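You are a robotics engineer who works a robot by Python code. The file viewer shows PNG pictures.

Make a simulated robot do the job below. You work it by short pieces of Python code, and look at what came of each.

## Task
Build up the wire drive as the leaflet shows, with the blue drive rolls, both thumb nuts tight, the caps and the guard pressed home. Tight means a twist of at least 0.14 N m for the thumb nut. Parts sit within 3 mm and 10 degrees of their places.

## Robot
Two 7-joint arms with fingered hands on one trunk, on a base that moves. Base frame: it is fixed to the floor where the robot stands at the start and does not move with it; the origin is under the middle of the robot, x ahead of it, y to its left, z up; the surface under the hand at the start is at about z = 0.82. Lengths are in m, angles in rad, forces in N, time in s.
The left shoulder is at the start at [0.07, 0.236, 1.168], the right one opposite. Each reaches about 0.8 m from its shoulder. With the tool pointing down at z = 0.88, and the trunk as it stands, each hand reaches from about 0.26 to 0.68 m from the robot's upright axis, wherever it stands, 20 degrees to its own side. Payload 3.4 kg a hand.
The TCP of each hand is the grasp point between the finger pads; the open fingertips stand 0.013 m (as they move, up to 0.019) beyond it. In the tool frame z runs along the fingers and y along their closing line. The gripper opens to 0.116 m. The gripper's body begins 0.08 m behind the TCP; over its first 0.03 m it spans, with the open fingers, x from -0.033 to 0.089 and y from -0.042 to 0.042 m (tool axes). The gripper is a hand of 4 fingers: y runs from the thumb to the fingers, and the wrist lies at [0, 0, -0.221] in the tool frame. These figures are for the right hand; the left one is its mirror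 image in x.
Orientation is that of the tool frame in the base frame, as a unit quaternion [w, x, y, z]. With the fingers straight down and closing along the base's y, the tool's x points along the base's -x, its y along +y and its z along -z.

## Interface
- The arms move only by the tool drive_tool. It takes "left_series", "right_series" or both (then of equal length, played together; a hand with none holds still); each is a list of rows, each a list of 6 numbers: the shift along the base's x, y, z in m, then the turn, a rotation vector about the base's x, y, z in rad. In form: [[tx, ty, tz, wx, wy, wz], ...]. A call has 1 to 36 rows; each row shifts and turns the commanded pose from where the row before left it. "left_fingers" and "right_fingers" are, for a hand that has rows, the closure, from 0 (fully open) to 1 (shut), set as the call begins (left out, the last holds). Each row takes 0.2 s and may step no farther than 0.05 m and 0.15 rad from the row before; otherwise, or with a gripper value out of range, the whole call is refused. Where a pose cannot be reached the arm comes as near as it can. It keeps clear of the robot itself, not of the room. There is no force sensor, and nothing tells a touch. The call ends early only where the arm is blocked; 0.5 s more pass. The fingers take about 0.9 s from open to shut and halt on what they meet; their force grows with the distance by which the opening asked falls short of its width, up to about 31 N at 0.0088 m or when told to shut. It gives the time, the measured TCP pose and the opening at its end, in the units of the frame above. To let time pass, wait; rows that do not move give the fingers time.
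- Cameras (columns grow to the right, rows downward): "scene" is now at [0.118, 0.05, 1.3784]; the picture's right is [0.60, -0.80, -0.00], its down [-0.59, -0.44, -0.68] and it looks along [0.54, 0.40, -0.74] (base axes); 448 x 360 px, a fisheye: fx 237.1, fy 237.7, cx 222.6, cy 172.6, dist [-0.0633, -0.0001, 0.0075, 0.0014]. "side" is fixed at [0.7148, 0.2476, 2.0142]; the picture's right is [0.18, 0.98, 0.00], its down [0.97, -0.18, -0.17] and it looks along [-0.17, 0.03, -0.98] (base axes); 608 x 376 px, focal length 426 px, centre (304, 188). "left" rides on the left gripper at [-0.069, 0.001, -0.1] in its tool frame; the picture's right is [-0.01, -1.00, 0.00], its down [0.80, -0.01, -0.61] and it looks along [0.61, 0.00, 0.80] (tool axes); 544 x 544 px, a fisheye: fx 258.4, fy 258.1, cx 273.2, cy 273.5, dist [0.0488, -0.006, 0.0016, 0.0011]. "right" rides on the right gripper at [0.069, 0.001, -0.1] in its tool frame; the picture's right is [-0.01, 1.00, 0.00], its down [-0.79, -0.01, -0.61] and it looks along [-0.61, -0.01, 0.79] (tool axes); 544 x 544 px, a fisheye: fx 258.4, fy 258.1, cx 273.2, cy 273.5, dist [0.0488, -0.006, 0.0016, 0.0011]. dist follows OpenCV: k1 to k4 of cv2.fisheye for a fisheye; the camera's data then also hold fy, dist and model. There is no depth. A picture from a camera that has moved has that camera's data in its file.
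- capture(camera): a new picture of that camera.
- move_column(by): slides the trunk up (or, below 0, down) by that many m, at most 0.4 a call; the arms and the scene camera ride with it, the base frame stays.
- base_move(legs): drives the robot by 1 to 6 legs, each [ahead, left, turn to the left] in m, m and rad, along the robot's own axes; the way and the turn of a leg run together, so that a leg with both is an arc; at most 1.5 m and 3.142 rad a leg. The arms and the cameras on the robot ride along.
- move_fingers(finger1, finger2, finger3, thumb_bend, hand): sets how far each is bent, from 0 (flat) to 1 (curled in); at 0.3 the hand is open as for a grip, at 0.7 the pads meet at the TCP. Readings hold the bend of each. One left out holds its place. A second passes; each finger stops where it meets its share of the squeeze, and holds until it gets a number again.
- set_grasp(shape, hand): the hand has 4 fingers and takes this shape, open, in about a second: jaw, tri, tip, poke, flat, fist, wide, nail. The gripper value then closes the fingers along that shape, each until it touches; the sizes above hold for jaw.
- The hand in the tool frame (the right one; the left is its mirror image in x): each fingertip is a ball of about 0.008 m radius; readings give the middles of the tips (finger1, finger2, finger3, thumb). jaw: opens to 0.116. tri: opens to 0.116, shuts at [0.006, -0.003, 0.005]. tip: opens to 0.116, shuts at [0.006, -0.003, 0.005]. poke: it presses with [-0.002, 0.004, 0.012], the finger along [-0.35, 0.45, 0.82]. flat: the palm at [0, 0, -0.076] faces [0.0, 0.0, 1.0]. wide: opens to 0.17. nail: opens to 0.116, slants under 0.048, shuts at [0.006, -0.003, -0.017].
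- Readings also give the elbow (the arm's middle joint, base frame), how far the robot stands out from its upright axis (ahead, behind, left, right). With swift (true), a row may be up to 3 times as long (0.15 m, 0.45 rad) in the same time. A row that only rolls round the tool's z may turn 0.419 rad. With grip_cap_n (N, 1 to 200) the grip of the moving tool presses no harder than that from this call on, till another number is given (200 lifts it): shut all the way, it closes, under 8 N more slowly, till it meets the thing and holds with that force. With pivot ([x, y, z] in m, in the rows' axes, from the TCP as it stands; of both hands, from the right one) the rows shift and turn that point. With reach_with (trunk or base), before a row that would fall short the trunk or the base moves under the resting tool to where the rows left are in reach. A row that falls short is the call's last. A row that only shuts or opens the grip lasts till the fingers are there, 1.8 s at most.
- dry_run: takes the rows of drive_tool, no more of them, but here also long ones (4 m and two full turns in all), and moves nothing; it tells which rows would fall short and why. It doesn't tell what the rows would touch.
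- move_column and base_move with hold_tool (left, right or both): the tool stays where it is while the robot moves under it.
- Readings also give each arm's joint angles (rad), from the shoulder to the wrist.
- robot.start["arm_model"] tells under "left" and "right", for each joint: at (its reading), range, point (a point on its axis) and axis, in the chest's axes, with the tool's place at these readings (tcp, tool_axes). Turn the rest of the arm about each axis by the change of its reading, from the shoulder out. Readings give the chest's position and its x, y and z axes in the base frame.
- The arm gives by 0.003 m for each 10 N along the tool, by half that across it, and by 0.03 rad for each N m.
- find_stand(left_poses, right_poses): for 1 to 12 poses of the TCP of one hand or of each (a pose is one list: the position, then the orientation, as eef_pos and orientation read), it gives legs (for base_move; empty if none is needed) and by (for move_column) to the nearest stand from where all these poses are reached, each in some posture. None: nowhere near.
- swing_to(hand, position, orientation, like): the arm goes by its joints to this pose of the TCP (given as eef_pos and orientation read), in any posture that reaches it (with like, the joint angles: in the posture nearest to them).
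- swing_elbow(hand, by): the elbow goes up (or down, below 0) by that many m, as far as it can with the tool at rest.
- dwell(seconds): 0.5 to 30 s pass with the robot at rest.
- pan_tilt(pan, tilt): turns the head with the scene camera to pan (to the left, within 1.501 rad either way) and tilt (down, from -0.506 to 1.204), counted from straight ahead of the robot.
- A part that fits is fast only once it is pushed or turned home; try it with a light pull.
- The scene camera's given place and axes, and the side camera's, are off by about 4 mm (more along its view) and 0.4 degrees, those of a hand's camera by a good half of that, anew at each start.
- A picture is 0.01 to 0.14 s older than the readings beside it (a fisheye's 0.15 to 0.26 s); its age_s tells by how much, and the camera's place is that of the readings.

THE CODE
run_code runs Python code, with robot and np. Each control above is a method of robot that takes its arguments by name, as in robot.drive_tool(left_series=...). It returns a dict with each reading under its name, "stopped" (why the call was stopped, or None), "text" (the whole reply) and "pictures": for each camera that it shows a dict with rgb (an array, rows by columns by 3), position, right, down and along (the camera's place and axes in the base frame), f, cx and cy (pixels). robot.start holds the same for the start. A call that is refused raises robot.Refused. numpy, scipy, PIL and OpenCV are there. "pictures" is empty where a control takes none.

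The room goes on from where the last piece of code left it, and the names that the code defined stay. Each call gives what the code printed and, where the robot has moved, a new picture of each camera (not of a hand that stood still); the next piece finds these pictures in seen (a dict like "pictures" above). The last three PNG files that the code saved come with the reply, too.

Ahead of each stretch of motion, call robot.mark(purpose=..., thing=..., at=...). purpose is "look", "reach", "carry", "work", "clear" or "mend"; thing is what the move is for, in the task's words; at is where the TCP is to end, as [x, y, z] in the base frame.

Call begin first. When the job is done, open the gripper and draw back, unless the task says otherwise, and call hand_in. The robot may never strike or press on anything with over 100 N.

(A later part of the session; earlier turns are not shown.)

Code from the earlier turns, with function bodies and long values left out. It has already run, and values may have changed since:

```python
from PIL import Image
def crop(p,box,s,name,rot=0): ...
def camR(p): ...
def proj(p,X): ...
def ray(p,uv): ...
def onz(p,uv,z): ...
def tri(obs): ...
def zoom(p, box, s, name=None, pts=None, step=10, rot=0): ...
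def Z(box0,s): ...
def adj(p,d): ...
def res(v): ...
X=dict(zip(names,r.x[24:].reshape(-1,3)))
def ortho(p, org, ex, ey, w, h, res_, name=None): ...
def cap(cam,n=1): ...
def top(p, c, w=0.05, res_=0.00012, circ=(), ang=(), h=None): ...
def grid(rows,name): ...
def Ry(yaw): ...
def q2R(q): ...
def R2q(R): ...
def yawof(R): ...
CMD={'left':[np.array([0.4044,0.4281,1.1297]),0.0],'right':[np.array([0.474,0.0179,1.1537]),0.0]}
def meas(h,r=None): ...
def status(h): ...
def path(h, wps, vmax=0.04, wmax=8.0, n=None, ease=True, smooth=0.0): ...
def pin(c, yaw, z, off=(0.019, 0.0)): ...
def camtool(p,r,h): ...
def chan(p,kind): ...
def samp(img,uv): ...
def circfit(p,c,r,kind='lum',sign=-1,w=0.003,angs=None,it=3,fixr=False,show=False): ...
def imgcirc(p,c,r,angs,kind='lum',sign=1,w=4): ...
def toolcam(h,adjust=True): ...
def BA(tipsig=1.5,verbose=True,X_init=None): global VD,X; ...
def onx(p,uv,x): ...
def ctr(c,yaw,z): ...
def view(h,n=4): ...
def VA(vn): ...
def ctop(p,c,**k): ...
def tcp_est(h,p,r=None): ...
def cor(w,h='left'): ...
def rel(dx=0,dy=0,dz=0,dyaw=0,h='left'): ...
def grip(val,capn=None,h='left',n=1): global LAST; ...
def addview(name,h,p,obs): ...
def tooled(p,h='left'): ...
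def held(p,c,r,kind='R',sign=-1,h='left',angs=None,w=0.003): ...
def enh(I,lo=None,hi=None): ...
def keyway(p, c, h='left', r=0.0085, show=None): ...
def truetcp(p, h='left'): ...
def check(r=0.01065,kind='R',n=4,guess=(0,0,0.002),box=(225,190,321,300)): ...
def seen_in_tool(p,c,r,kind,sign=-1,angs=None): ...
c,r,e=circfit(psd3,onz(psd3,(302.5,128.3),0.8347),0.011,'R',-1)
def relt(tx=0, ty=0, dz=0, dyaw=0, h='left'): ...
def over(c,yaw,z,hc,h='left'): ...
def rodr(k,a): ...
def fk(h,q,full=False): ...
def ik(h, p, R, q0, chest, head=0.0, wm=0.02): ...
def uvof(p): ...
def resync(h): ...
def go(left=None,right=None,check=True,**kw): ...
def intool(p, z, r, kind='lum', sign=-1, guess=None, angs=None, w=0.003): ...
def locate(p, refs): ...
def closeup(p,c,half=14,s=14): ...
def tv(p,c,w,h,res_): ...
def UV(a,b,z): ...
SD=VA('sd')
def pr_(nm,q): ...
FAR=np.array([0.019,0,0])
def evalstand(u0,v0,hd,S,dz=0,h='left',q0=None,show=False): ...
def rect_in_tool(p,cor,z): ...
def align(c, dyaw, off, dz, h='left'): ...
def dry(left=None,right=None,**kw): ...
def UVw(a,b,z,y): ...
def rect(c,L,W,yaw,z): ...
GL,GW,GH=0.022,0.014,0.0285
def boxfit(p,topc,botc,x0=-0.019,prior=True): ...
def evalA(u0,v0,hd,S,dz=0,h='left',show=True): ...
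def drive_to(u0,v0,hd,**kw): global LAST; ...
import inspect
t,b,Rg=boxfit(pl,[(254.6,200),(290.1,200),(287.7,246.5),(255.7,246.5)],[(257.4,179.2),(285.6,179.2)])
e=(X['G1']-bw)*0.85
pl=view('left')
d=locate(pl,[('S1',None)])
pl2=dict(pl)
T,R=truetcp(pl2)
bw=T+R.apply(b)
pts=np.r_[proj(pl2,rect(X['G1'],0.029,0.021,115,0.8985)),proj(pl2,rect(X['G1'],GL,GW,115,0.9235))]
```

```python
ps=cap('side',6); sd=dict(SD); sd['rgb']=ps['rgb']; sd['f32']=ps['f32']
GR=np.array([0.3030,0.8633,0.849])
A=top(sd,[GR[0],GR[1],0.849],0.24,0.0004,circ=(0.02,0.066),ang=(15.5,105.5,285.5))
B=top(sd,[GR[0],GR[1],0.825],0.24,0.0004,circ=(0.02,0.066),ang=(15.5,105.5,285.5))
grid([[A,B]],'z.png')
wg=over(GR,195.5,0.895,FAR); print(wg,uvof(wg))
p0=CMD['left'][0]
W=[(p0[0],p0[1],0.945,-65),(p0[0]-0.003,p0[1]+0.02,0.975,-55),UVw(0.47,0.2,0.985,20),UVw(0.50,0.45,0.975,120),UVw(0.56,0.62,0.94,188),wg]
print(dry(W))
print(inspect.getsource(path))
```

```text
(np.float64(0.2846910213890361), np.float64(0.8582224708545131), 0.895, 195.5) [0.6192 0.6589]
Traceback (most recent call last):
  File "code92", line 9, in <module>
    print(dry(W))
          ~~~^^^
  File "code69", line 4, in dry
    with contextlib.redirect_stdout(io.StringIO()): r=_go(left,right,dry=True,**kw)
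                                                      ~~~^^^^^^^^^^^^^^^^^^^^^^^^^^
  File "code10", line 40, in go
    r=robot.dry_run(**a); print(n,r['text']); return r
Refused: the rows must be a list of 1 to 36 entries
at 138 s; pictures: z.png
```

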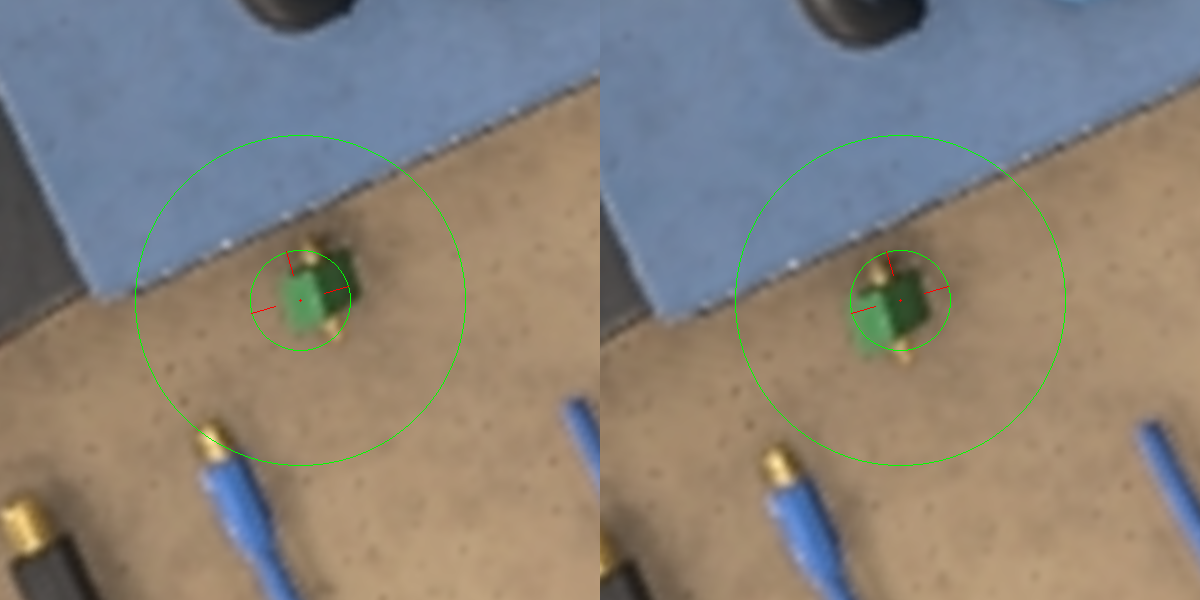

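```python
p0=CMD['left'][0].copy()
robot.mark(purpose='clear',thing='yellow wire guide',at=[float(p0[0]),float(p0[1]),0.97])
grip(0.79)
go(left=[rel(0,0,0.025),rel(-0.003,0.008,0.05,5)],vmax=0.02)
W=[UVw(0.47,0.2,0.985,20),UVw(0.50,0.45,0.975,115),UVw(0.56,0.62,0.94,185),wg]
print(dry(W,wmax=8.2,smooth=2))
pl=view('left')
d=locate(pl,[('S1',None)])
pl2=dict(pl); pl2['position']=np.asarray(pl['position'])+d
pts=np.r_[proj(pl2,rect(X['G1'],0.029,0.021,115,0.8985)),proj(pl2,rect(X['G1'],GL,GW,115,0.9235)),proj(pl2,rect(X['G3'],GL,GW,115,0.9235))]
Image.fromarray(enh(zoom(pl2,(210,0,350,220),5,pts=pts),10,200)).save('z.png')
```

```text
left t 139.4 pos [0.4044 0.2069 0.9178] err mm [ 0.7  0.9 -1.7] yaw -64.7 (cmd -65.0) tilt [-0.4 -0.2] w 0.0252 stopped None
   tips [[-0.0187, 0.0208, 0.0047], [0.0187, 0.0193, 0.0047], [0.0191, -0.0202, 0.0051], [-0.0191, -0.0197, 0.0035]] bend [0.61, 0.62, 0.62, 0.61] q [1.285, 0.717, -1.403, 2.229, -1.751, 1.682, -1.222] chest z 1.1705
left t 141.0 pos [0.4018 0.2151 0.9689] err mm [ 1.1  1.1 -0.6] yaw -60.1 (cmd -60.0) tilt [-0.3  0. ] w 0.0252 stopped None
   tips [[-0.0187, 0.0208, 0.0047], [0.0187, 0.0193, 0.0047], [0.0191, -0.0202, 0.0051], [-0.0191, -0.0197, 0.0035]] bend [0.62, 0.61, 0.62, 0.61] q [1.363, 0.733, -1.302, 2.255, -1.606, 1.768, -1.124] chest z 1.1705
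left hand would fall short: row 9, 10, 11, 12, 13 (row 9: joint 4 at its end (1 is at the shoulder); short by 0.019 m and 0.14 rad; another posture of the arm reaches the
S1 shift [ 1.9307 -0.4584] r 0.01076 e 0.042
at 141 s; pictures: scene, left, side, z.png
```

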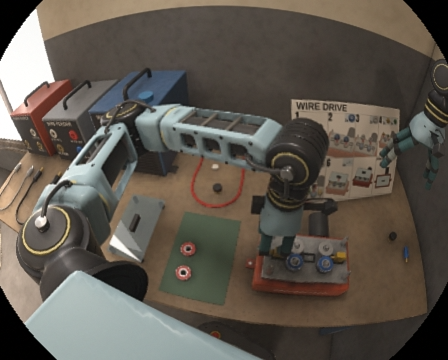

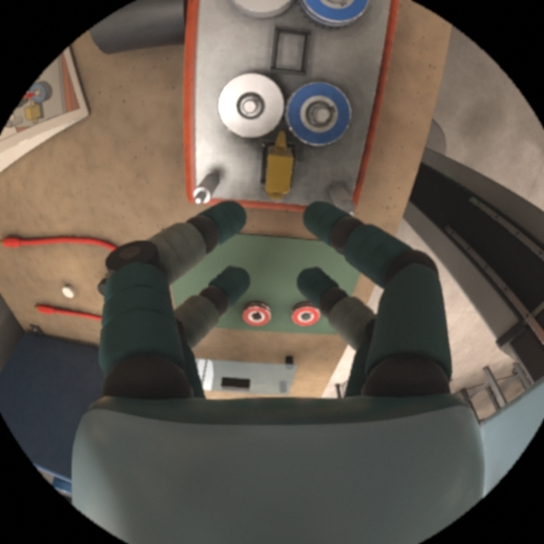

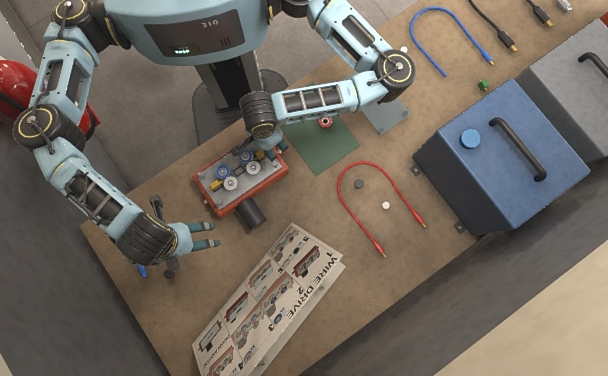

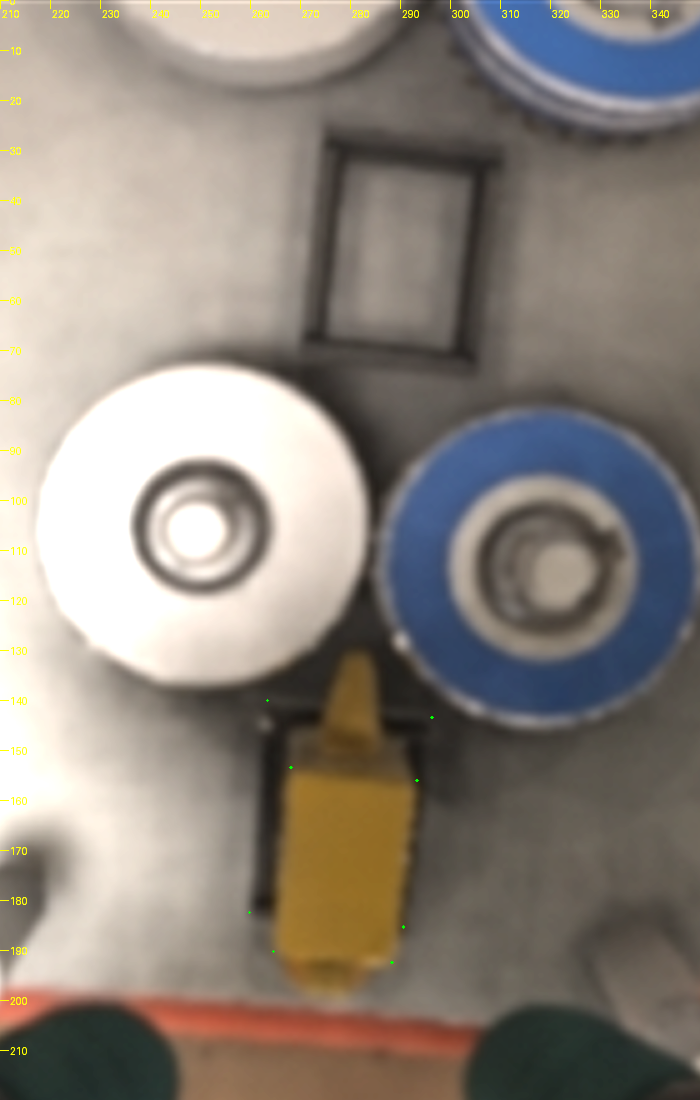

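```python
for W in ([UVw(0.54,0.13,0.985,0),UVw(0.575,0.28,0.985,75),UVw(0.56,0.45,0.975,135),UVw(0.575,0.60,0.94,183),wg],
          [UVw(0.55,0.13,0.975,0),UVw(0.59,0.28,0.975,75),UVw(0.575,0.45,0.965,135),UVw(0.58,0.60,0.94,183),wg]):
    print(dry(W,wmax=8.0,smooth=2))
    rows,_=path('left',W,wmax=8.0,smooth=2); print(len(rows),np.abs(np.array(rows)[:,5]).max())
```

```text
every row is in reach
35 0.13682143441753564
every row is in reach
35 0.1365639325195398
at 141 s; pictures: scene, side
```

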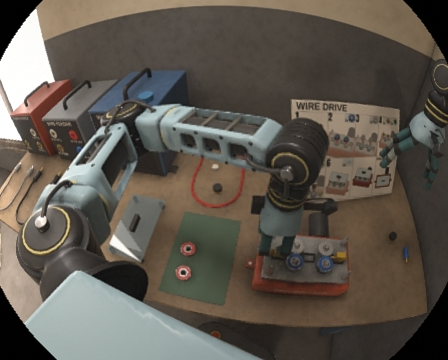

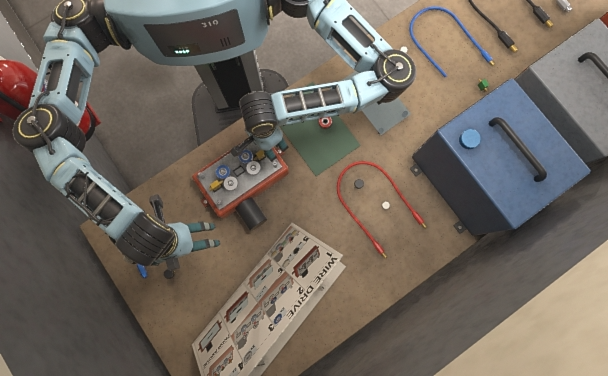

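```python
ps=cap('side',6); sd=dict(SD); sd['rgb']=ps['rgb']; sd['f32']=ps['f32']
sc=view('scene',6)
def ring(h,r,z):
    p,R=meas(h); a=np.radians(np.arange(0,360,15)); return p+R.apply(np.stack([r*np.cos(a),r*np.sin(a),0*a+z],1))
def axis_pts(h):
    p,R=meas(h); s=1 if h=='left' else -1
    return np.array([p+R.apply([s*x,0,z]) for z in (-0.10,-0.12,-0.14,-0.16) for x in (0.04,0.05,0.06,0.07)])
A=zoom(sc,(235,170,345,270),8,pts=proj(sc,axis_pts('left')))
B=zoom(sd,(130,190,230,290),8,pts=proj(sd,axis_pts('right')))
grid([[enh(A),enh(B)]],'z.png')
```

```text
at 141 s; pictures: z.png
```

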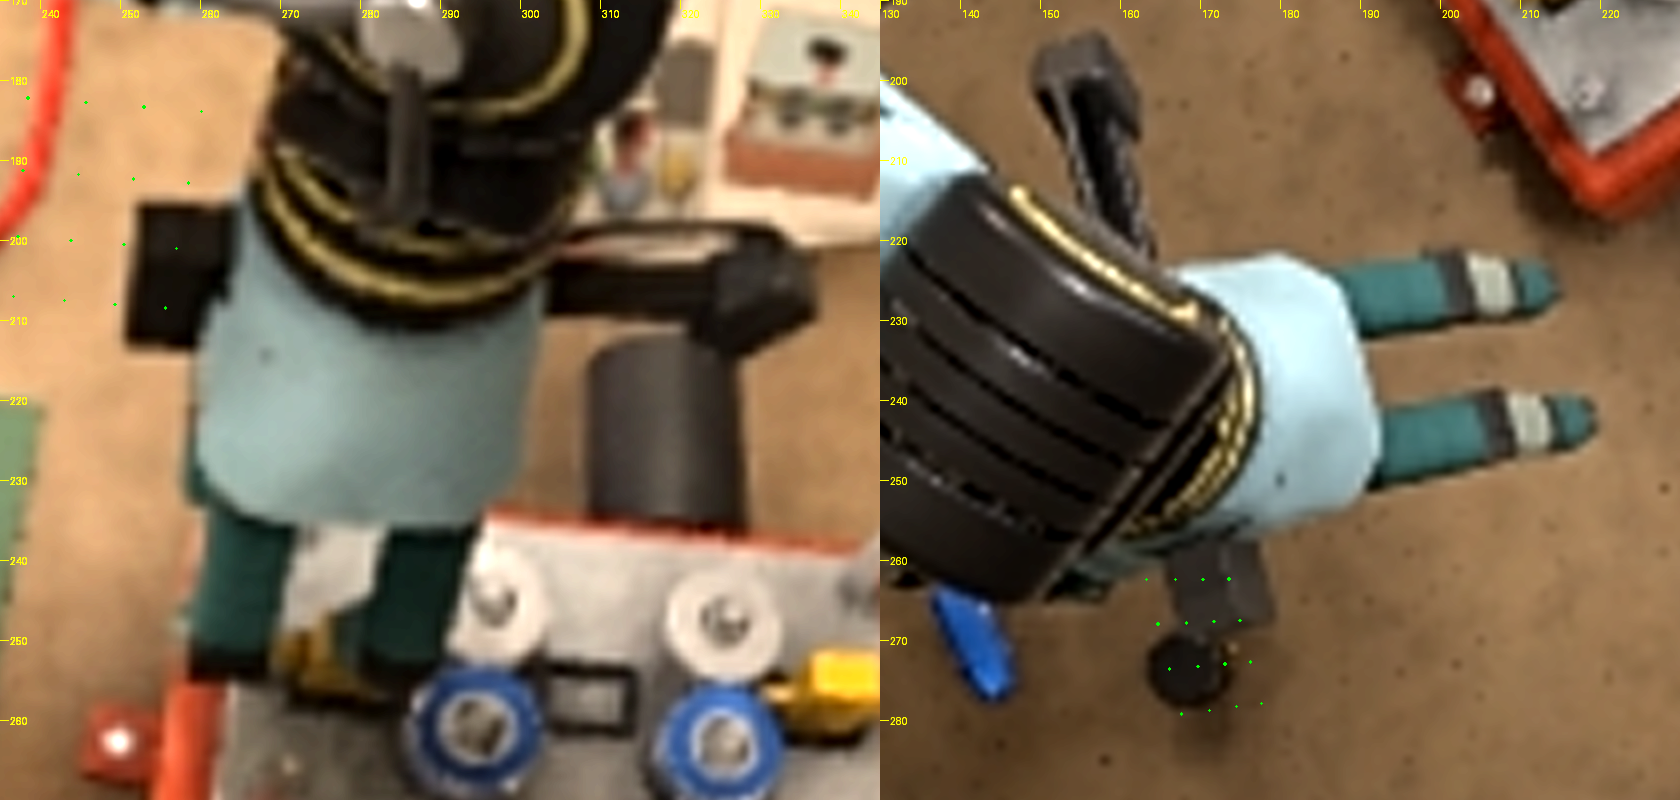

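```python
wg=over(GR,195.5,0.847,FAR)
robot.mark(purpose='reach',thing='green wire guide',at=[float(wg[0]),float(wg[1]),0.847])
uv=uvof(wg); hv=UVw(uv[0]-0.025,uv[1]-0.004,0.895,195.5)
go(left=[UVw(0.54,0.13,0.985,0),UVw(0.575,0.28,0.985,75),UVw(0.56,0.45,0.975,135),UVw(0.565,0.60,0.94,183),hv],wmax=8.0,smooth=2,lf=0.6)
pl=view('left')
pts=np.r_[proj(pl,rect(GR,GL,GW,15.5,0.849))]
zoom(pl,(200,230,350,420),6,'z.png',pts=pts)
```

```text
left t 149.3 pos [0.264  0.8439 0.894 ] err mm [ 0.3 -0.2 -1. ] yaw -164.7 (cmd 195.5) tilt [0.2 0.1] w 0.0464 stopped None
   tips [[-0.0187, 0.0313, 0.004], [0.0196, 0.0313, 0.0051], [0.0194, -0.0305, 0.0046], [-0.0184, -0.0314, 0.004]] bend [0.54, 0.54, 0.54, 0.54] q [1.232, 1.894, -1.58, 1.147, -1.332, 1.309, 1.056] chest z 1.1677
at 149 s; pictures: scene, left, side, z.png
```

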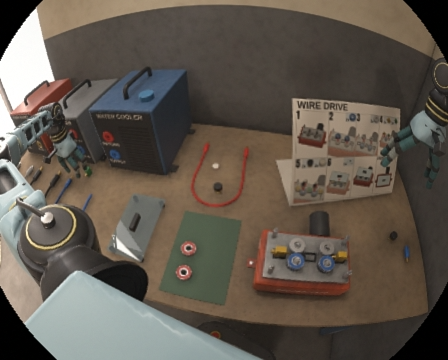

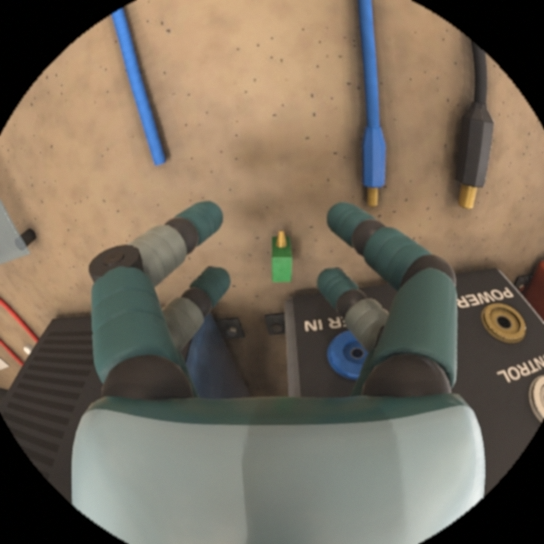

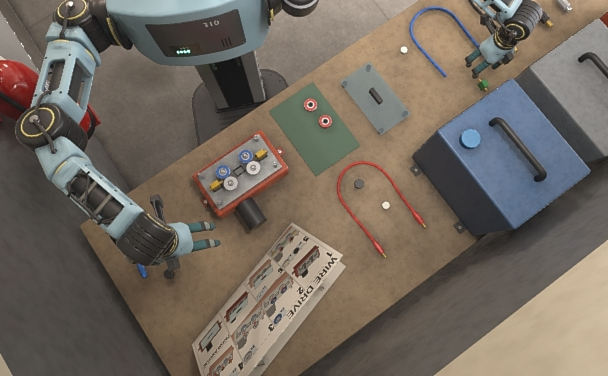

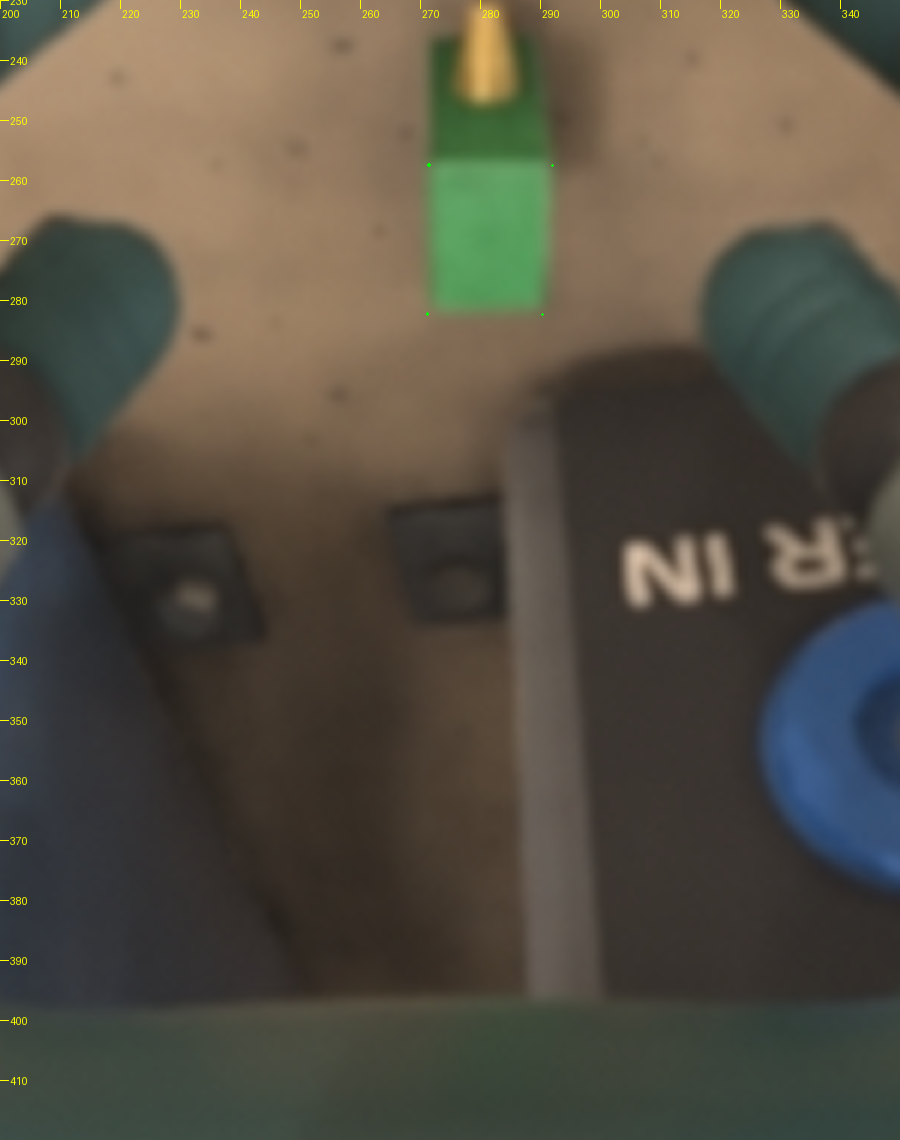

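```python
print('box foot',uvof(onz(pl,np.array([305,293.]),0.82)),uvof(onz(pl,np.array([490,270.]),0.82)),'green',uvof(GR))
q=onz(pl,np.array([(271.4,256.5),(292,256.5),(290.2,281.7),(272,281.7)]),0.8487); c=q.mean(0); ax=q[:2].mean(0)-q[2:].mean(0)
print(c,np.linalg.norm(ax),np.degrees(np.arctan2(ax[1],ax[0]))%360, np.linalg.norm(q[0]-q[1]))
LAST=robot.move_fingers(finger1=0.22,thumb_bend=0.22,hand='left'); status('left')
```

```text
box foot [0.6888 0.6718] [0.6933 0.8765] green [0.6379 0.6559]
[0.3025 0.8632 0.8487] 0.02223007685161955 196.14488342660655 0.014014994299918926
left t 150.7 pos [0.264  0.8439 0.894 ] err mm [ 0.3 -0.2 -1. ] yaw -164.7 (cmd 195.5) tilt [0.2 0.1] w 0.104 stopped None
   tips [[-0.0182, 0.0524, 0.0051], [0.0196, 0.0313, 0.0051], [0.0194, -0.0305, 0.0046], [-0.019, -0.0659, 0.0042]] bend [0.39, 0.54, 0.54, 0.32] q [1.232, 1.894, -1.58, 1.147, -1.332, 1.309, 1.056] chest z 1.1677
at 151 s; pictures: scene, left, side
```

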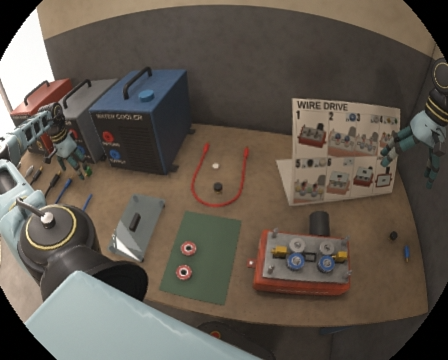

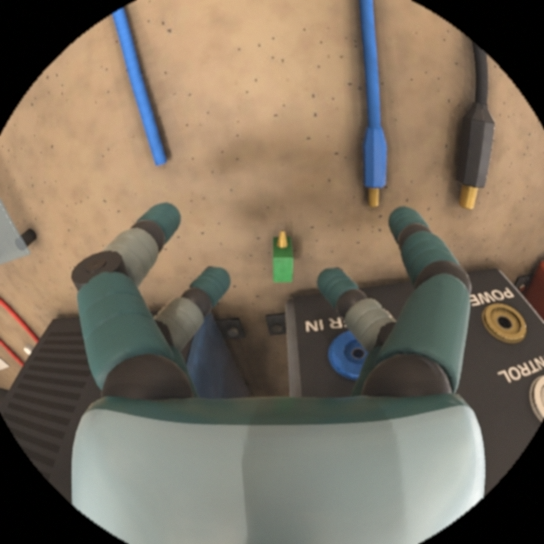

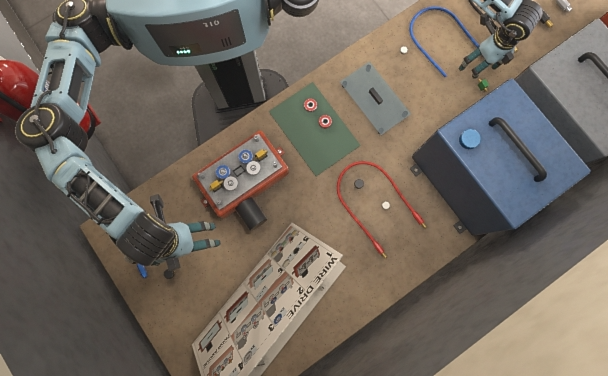

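```python
print(LAST['text'][:1500])
r=robot.capture(camera='left'); print(r['time'],r['left_fingertips'],r['left_bend'])
```

```text
time: 150.7
left_eef_pos: [0.264, 0.8439, 0.894]
left_orientation: [-0.001, 0.991, 0.133, 0.002]
left_width: 0.104
left_shape: fingers
left_bend: [0.39, 0.54, 0.54, 0.32]
left_fingertips: [[-0.0182, 0.0524, 0.0051], [0.0196, 0.0313, 0.0051], [0.0194, -0.0305, 0.0046], [-0.019, -0.0659, 0.0042]]
left_joint angles: [1.232, 1.894, -1.58, 1.147, -1.332, 1.309, 1.056]
left_elbow: [0.0738, 0.6141, 1.1879]
right_eef_pos: [0.629, 0.0059, 1.1012]
right_orientation: [-0.002, -0.063, 0.998, 0.0]
right_width: 0.1158
right_shape: jaw
right_bend: [0.3, 0.3, 0.3, 0.3]
right_fingertips: [[0.0187, 0.0661, 0.0054], [-0.0191, 0.066, 0.0056], [-0.0197, -0.0661, 0.0044], [0.0184, -0.066, 0.0049]]
right_joint angles: [1.84, 0.278, -1.501, 0.988, 1.714, -1.831, -0.953]
right_elbow: [0.3908, -0.1719, 1.2454]
trunk travel left (down, up): [-0.678, 0.262]
robot x, y, heading: [0.0608, 0.1097, 0.005]
stands out: [0.619, 0.263, 0.805, 0.349]
chest position: [0.0626, 0.1106, 1.1677]
chest axes: [[1.0, 0.0042, -0.0021], [-0.0042, 1.0, -0.0019], [0.002, 0.0019, 1.0]]
head pan, tilt: [0.637, 0.824]
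Traceback (most recent call last):
  File "code99", line 2, in <module>
    r=robot.capture(camera='left'); print(r['time'],r['left_fingertips'],r['left_bend'])
                                          ~^^^^^^^^
KeyError: 'time'
at 151 s; pictures: none, as the robot has not moved
```

```python
r=robot.dry_run(left_series=[[0,0,0.001,0,0,0]]); print([k for k in r.keys()]); print(r.get('time'),r.get('left_fingertips'),r.get('left_bend'))
pl=view('left'); tp=tooled(pl)
zoom(pl,(60,150,490,400),2.5,'z.png',pts=proj(tp,np.array(LAST['left_fingertips'])),step=20)
```

```text
['stopped', 'text', 'every row is in reach', 'left fingertips at the last pose, as now bent (base frame)', 'pictures']
None None None
at 151 s; pictures: scene, side, z.png
```

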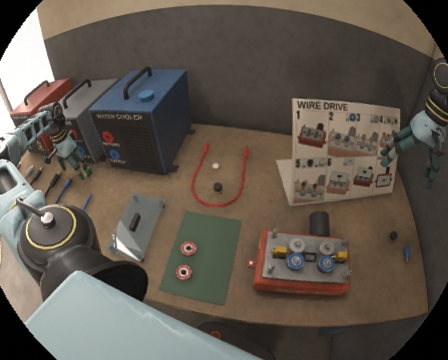

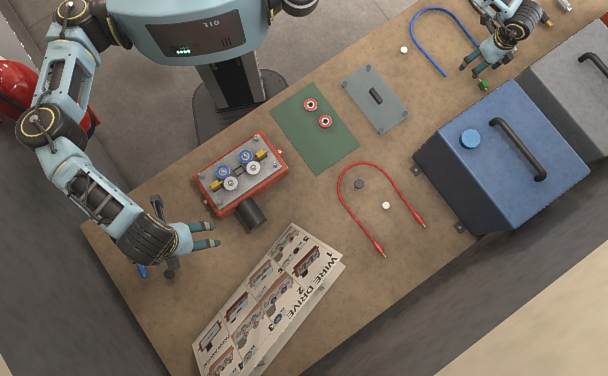

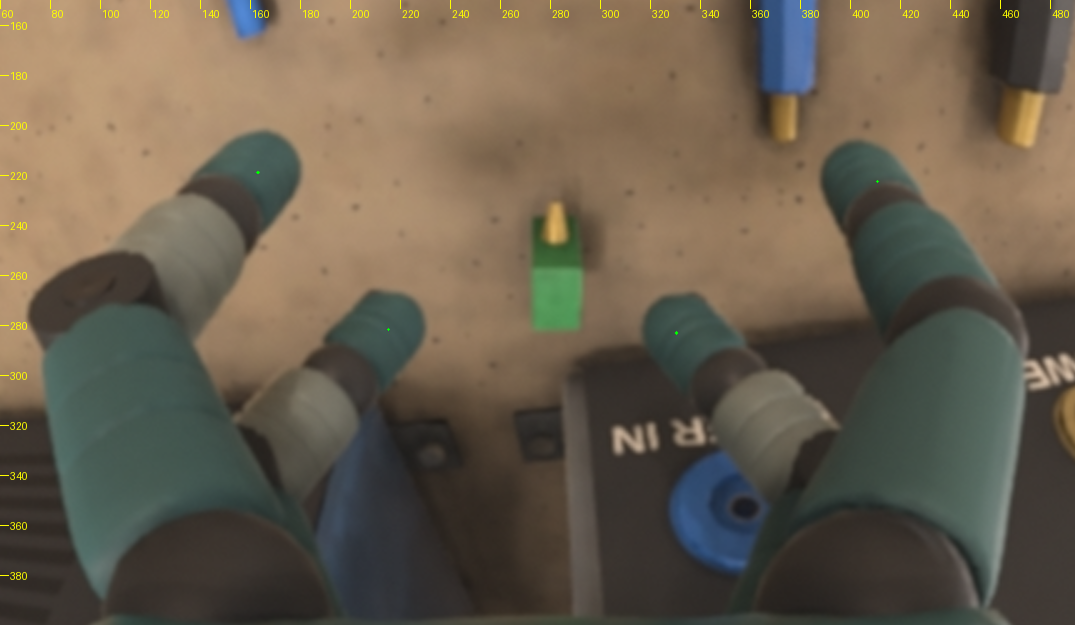

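```python
q=onz(pl,np.array([(272.9,256.8),(293.2,256.8),(291.5,281.8),(273.3,281.8)]),0.8487); c=q.mean(0); print(c)
wg=over(c,196,0.847,FAR)
for nm,px,z in (('plug tip',(373.5,205),0.826),('plug body',(375,187),0.828),('blue end',(160,163),0.824)):
    w_=onz(pl,np.array(px,float),z); print(nm,Ry(196).inv().apply(w_-np.array(wg[:3])))
print(wg, CMD['left'])
```

```text
[0.3024 0.8642 0.8487]
plug tip [-0.0228 -0.0658  0.021 ]
plug body [-0.0372 -0.0635  0.019 ]
blue end [-0.0538  0.0839  0.023 ]
(np.float64(0.28409761945177614), np.float64(0.8589655413903962), 0.847, 196) [array([0.2637, 0.8441, 0.895 ]), 195.5]
at 151 s; pictures: none, as the robot has not moved
```

```python
wg=over(c,196,0.8495,[0.018,0.0003])
p0=CMD['left'][0]
go(left=[(wg[0]-0.002,wg[1]-0.001,0.872,196),wg],vmax=0.015,smooth=0.7)
pl=view('left')
zoom(pl,(180,170,440,340),4,'z.png',pts=proj(pl,rect(c,GL,GW,16,0.8487)))
```

```text
left t 152.6 pos [0.2858 0.8586 0.8496] err mm [ 0.8 -0.9  0.1] yaw -164.3 (cmd 196.0) tilt [0.1 0.1] w 0.1286 stopped None
   tips [[-0.0192, 0.0703, 0.003], [0.0196, 0.0313, 0.0051], [0.0194, -0.0305, 0.0046], [-0.0191, -0.0732, 0.0014]] bend [0.25, 0.54, 0.54, 0.25] q [1.197, 1.716, -1.696, 0.923, -1.211, 1.211, 0.983] chest z 1.1677
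at 153 s; pictures: scene, left, side, z.png
```

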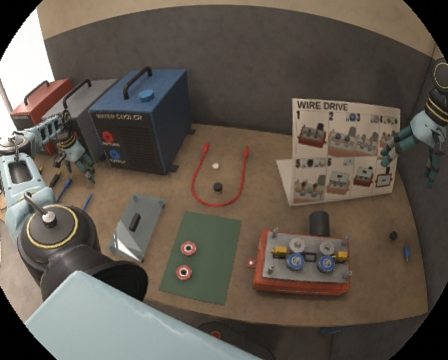

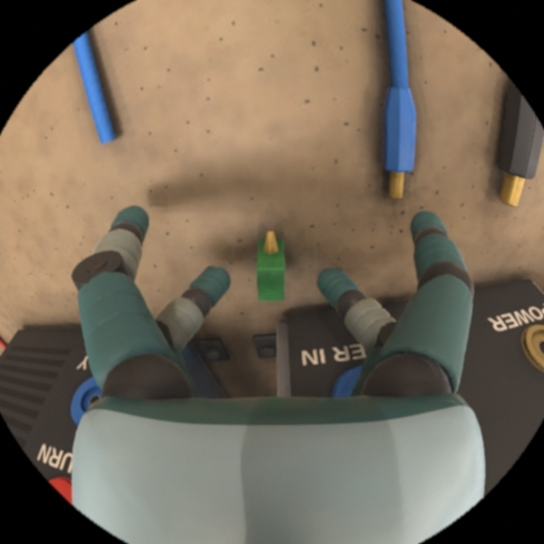

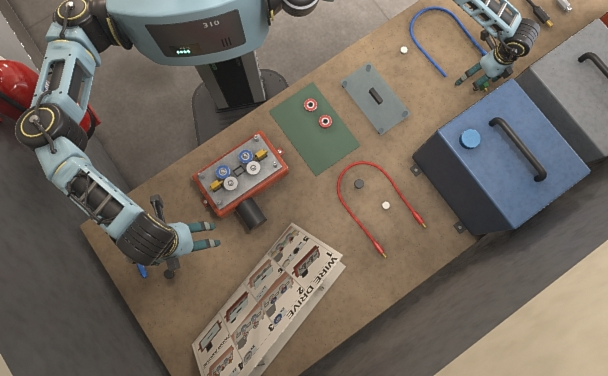

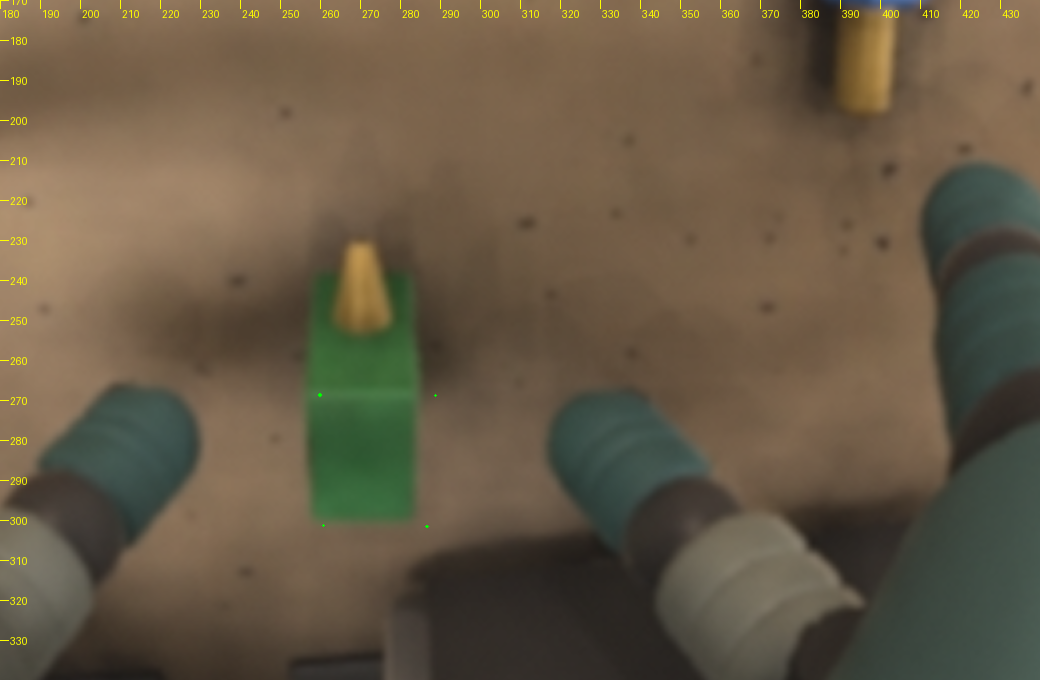

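```python
LAST=robot.move_fingers(finger2=0.85,finger3=0.85,hand='left'); status('left')
pl=view('left')
zoom(pl,(210,210,340,330),8,'z.png',pts=proj(tooled(pl),np.array(LAST['left_fingertips'])))
```

```text
left t 154.0 pos [0.2857 0.8587 0.8495] err mm [ 0.7 -0.8  0. ] yaw -164.3 (cmd 196.0) tilt [0.1 0.1] w 0.1313 stopped None
   tips [[-0.0189, 0.0729, 0.002], [0.0191, 0.0131, 0.0009], [0.0192, -0.0127, 0.0013], [-0.0191, -0.0732, 0.0014]] bend [0.22, 0.68, 0.68, 0.25] q [1.197, 1.716, -1.696, 0.925, -1.211, 1.211, 0.983] chest z 1.1677
at 154 s; pictures: scene, side, z.png
```

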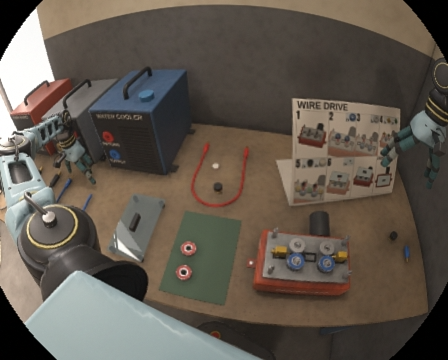

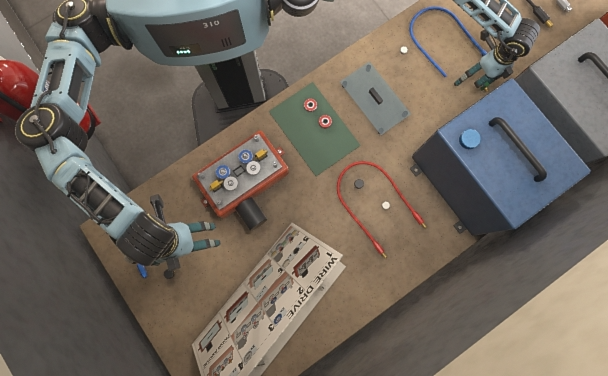

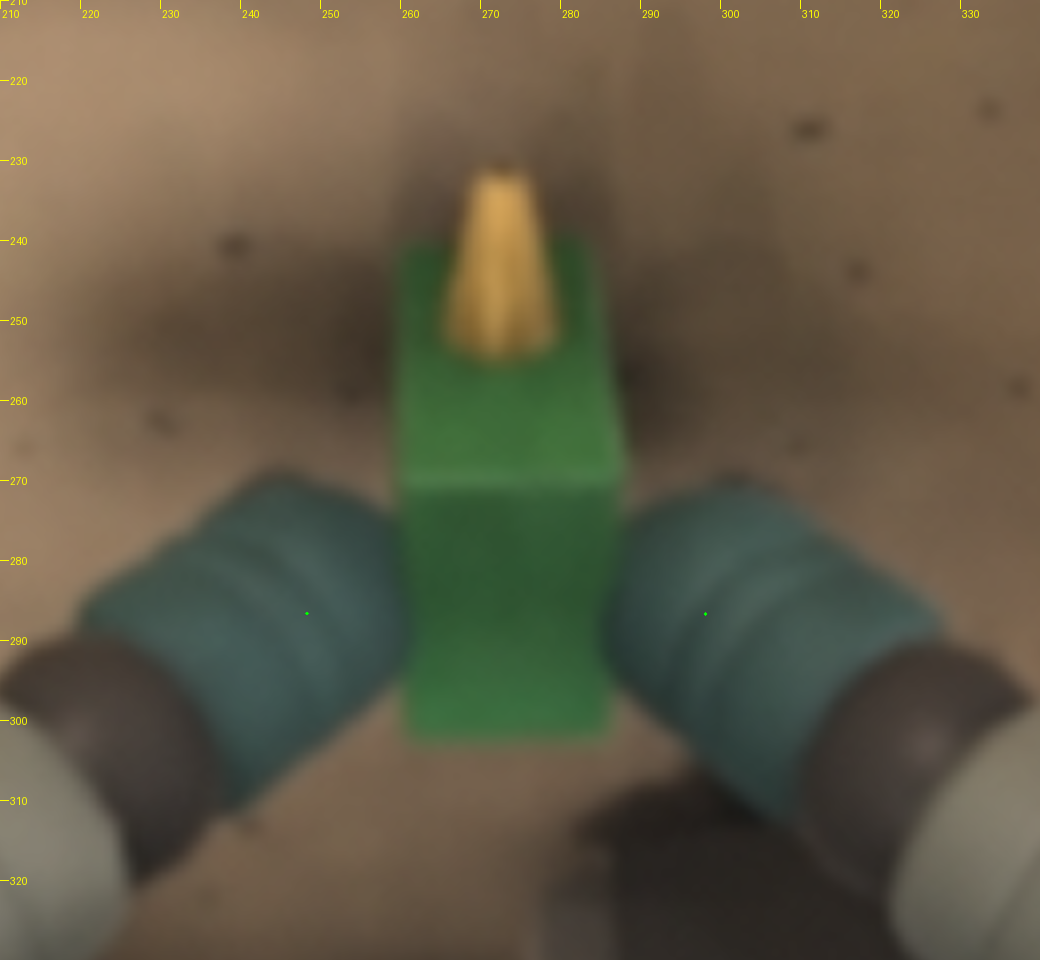

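```python
t0,b0,Rg0=boxfit(pl,[(259.3,270),(288.3,270),(286.2,302.6),(260.6,302.6)],[(260.2,240.3),(284,240.3)],x0=0.019)
w=over(X['G2'],115,0.948,t0)
robot.mark(purpose='carry',thing='green wire guide',at=[float(w[0]),float(w[1]),0.922])
du=UV(-1,0,0)
go(left=[rel(0,0,0.008),rel(du[0]*0.012,du[1]*0.012,0.03)],vmax=0.012)
pl=view('left')
zoom(pl,(210,210,340,330),8,'z.png',pts=proj(tooled(pl),np.array(LAST['left_fingertips'])))
```

```text
top [0.0185 0.0001 0.0001] rot deg [-1.7 -0.1 -0.1] rms px 0.17
left t 155.4 pos [0.2757 0.8544 0.8791] err mm [ 1.6 -0.1 -0.4] yaw -164.3 (cmd 196.0) tilt [0.2 0.3] w 0.1313 stopped None
   tips [[-0.0189, 0.0729, 0.002], [0.0191, 0.0131, 0.0009], [0.0192, -0.0127, 0.0013], [-0.0191, -0.0732, 0.0014]] bend [0.22, 0.68, 0.68, 0.25] q [1.201, 1.812, -1.602, 1.037, -1.288, 1.278, 1.025] chest z 1.1677
at 155 s; pictures: scene, left, side, z.png
```

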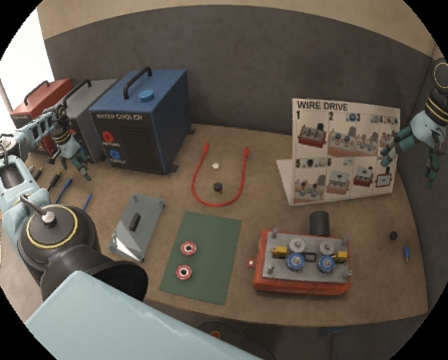

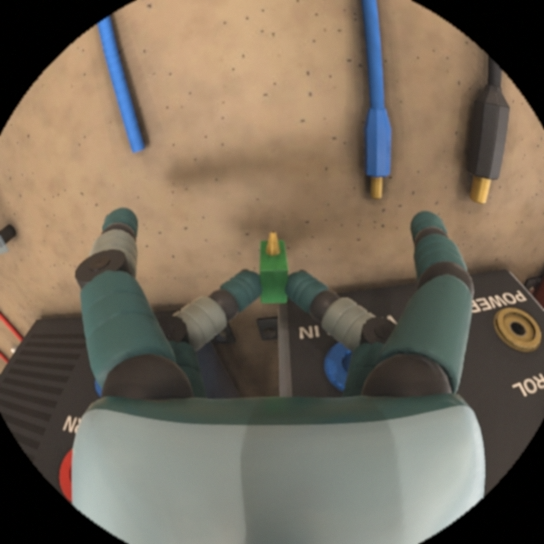

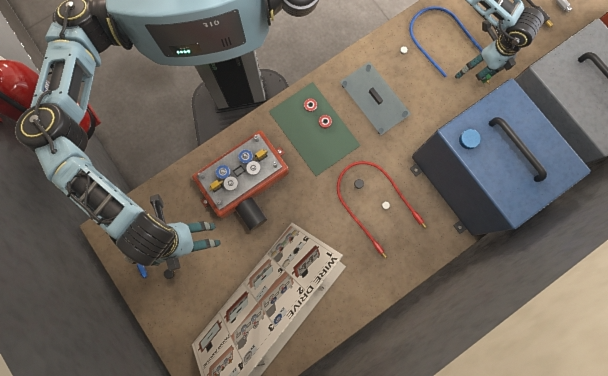

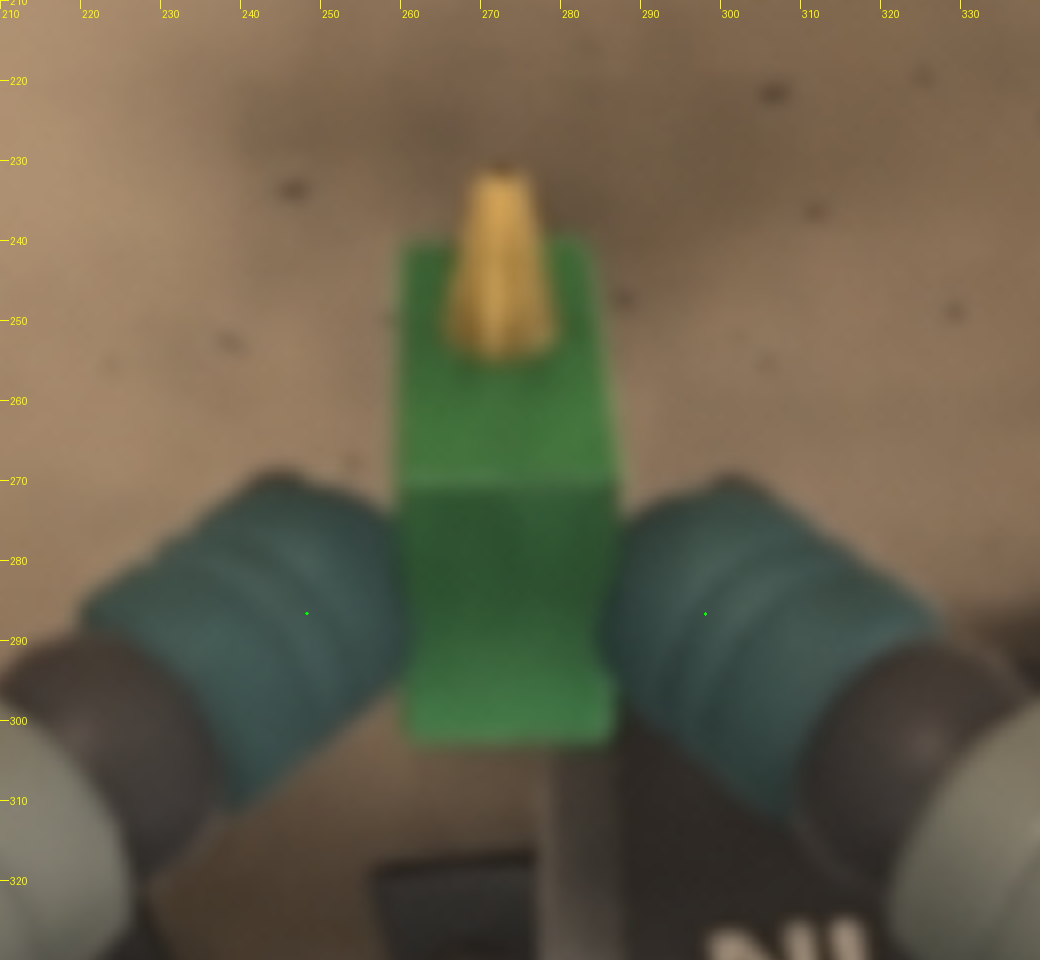

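```python
w=over(X['G2'],115,0.952,b0)
W=[UVw(0.565,0.59,0.93,192),UVw(0.555,0.45,0.965,172),UVw(0.575,0.28,0.98,150),UVw(0.54,0.10,0.982,128),UVw(0.462,-0.04,0.98,116),w]
go(left=W,smooth=1.5,vmax=0.035)
pl=view('left')
d=locate(pl,[('S1',None)])
pl2=dict(pl); pl2['position']=np.asarray(pl['position'])+d
T,R=truetcp(pl2); bw=T+R.apply(b0); print('bottom',bw,'uv',uvof(bw-X['G2'])*1e3, 'yaw',yawof(R*Rg0))
pts=np.r_[proj(pl2,rect(X['G2'],0.029,0.021,115,0.8985)),proj(pl2,rect(X['G1'],GL,GW,115,0.9235))]
Image.fromarray(enh(zoom(pl2,(200,100,350,320),5,pts=pts),10,200)).save('z.png')
```

```text
left t 161.7 pos [0.437  0.1416 0.9534] err mm [-0.2  0.1  1.4] yaw 115.1 (cmd 115.0) tilt [ 0.4 -0.4] w 0.1314 stopped None
   tips [[-0.0189, 0.0729, 0.002], [0.0191, 0.0131, 0.0009], [0.0192, -0.0127, 0.0013], [-0.0191, -0.0732, 0.0014]] bend [0.22, 0.68, 0.68, 0.25] q [1.419, 0.45, -1.407, 1.986, -1.669, 1.707, 1.948] chest z 1.1702
S1 shift [1.6968 0.146 ] r 0.01072 e 0.047
bottom [0.4452 0.1231 0.925 ] uv [ 0.4678 -1.6373] yaw 115.13192806058076
at 162 s; pictures: scene, left, side, z.png
```

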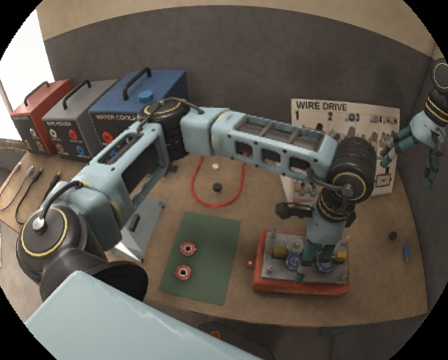

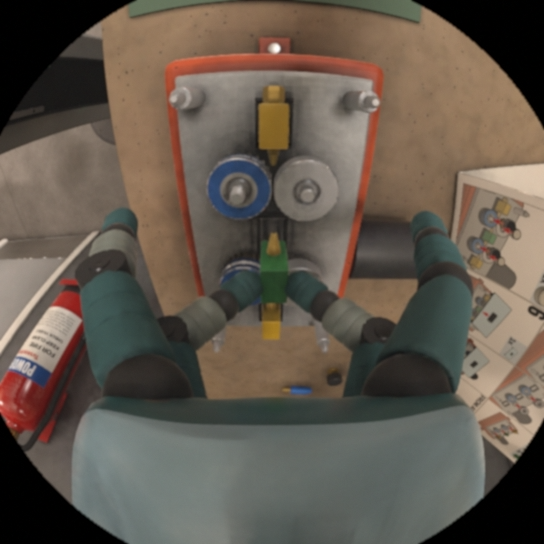

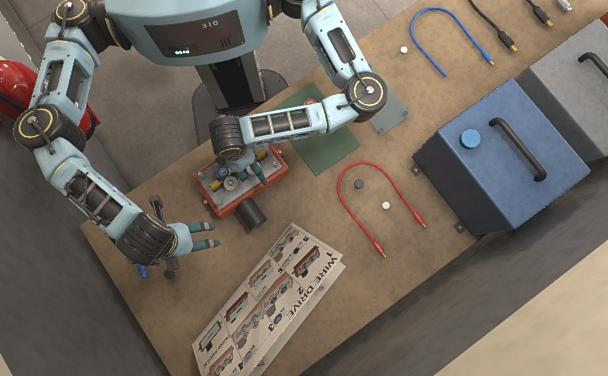

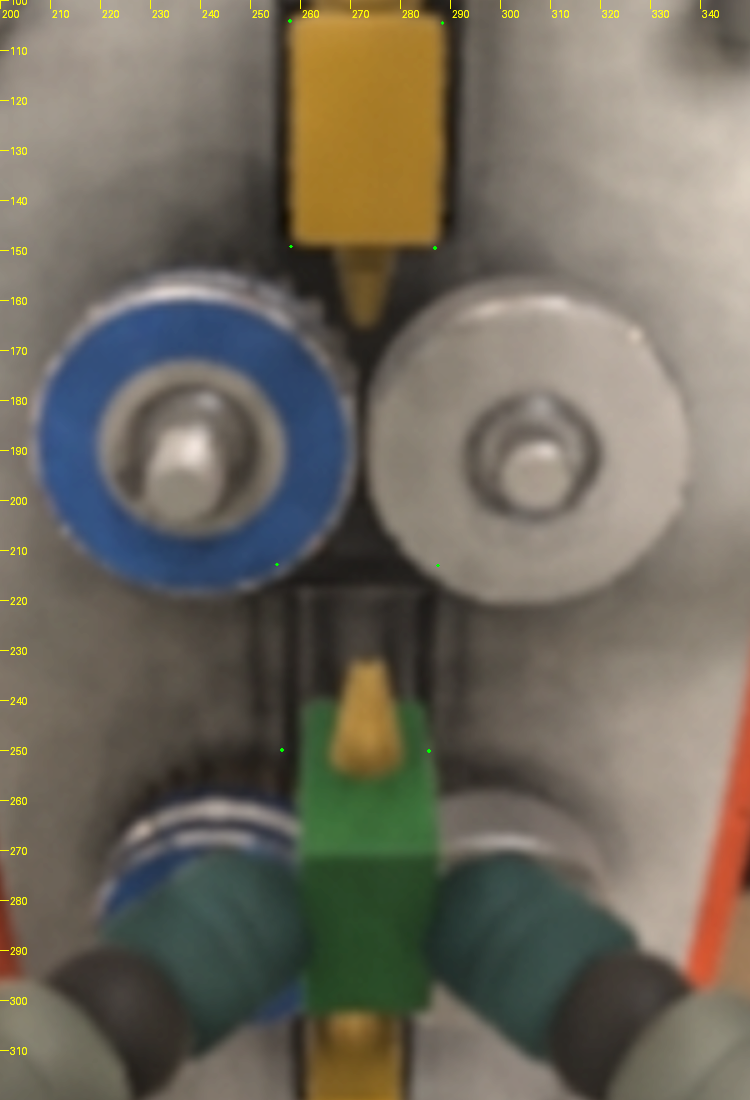

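```python
t0,b0,Rg0=boxfit(pl,[(259.4,271),(288.2,271),(286.0,302.6),(260.8,302.6)],[(260.8,240.2),(284.3,240.2)],x0=0.019)
bw=T+R.apply(b0); print(uvof(bw-X['G2'])*1e3,bw)
e=(X['G2']-bw)*0.8
go(left=[rel(e[0],e[1],-0.008),rel(e[0],e[1],-0.0215)],vmax=0.01)
pl=view('left')
d=locate(pl,[('S1',None)])
pl2=dict(pl); pl2['position']=np.asarray(pl['position'])+d
T,R=truetcp(pl2); bw=T+R.apply(b0); print('bottom',bw,'uv',uvof(bw-X['G2'])*1e3, 'yaw',yawof(R*Rg0))
pts=np.r_[proj(pl2,rect(X['G2'],0.029,0.021,115,0.8985)),proj(pl2,rect(X['G2'],GL,GW,115,0.8985)),proj(pl2,rect(X['G1'],GL,GW,115,0.9235))]
Image.fromarray(enh(zoom(pl2,(220,100,330,320),6,pts=pts),10,150)).save('z.png')
```

```text
top [0.0194 0.0001 0.0007] rot deg [-1.2 -1.5 -0.2] rms px 0.20
[ 0.7262 -1.8385] [0.4455 0.123  0.9243]
left t 163.0 pos [0.4366 0.1412 0.9325] err mm [ 0.6 -1.4  2. ] yaw 115.1 (cmd 115.0) tilt [ 0.4 -0.4] w 0.1314 stopped None
   tips [[-0.0189, 0.0729, 0.002], [0.0191, 0.0131, 0.0009], [0.0192, -0.0127, 0.0013], [-0.0191, -0.0732, 0.0014]] bend [0.22, 0.68, 0.68, 0.25] q [1.384, 0.461, -1.442, 1.988, -1.716, 1.672, 1.941] chest z 1.1702
S1 shift [ 0.4972 -0.2947] r 0.01053 e 0.046
bottom [0.4448 0.1246 0.9013] uv [ 0.7628 -0.0993] yaw 115.237848259333
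at 163 s; pictures: scene, left, side, z.png
```

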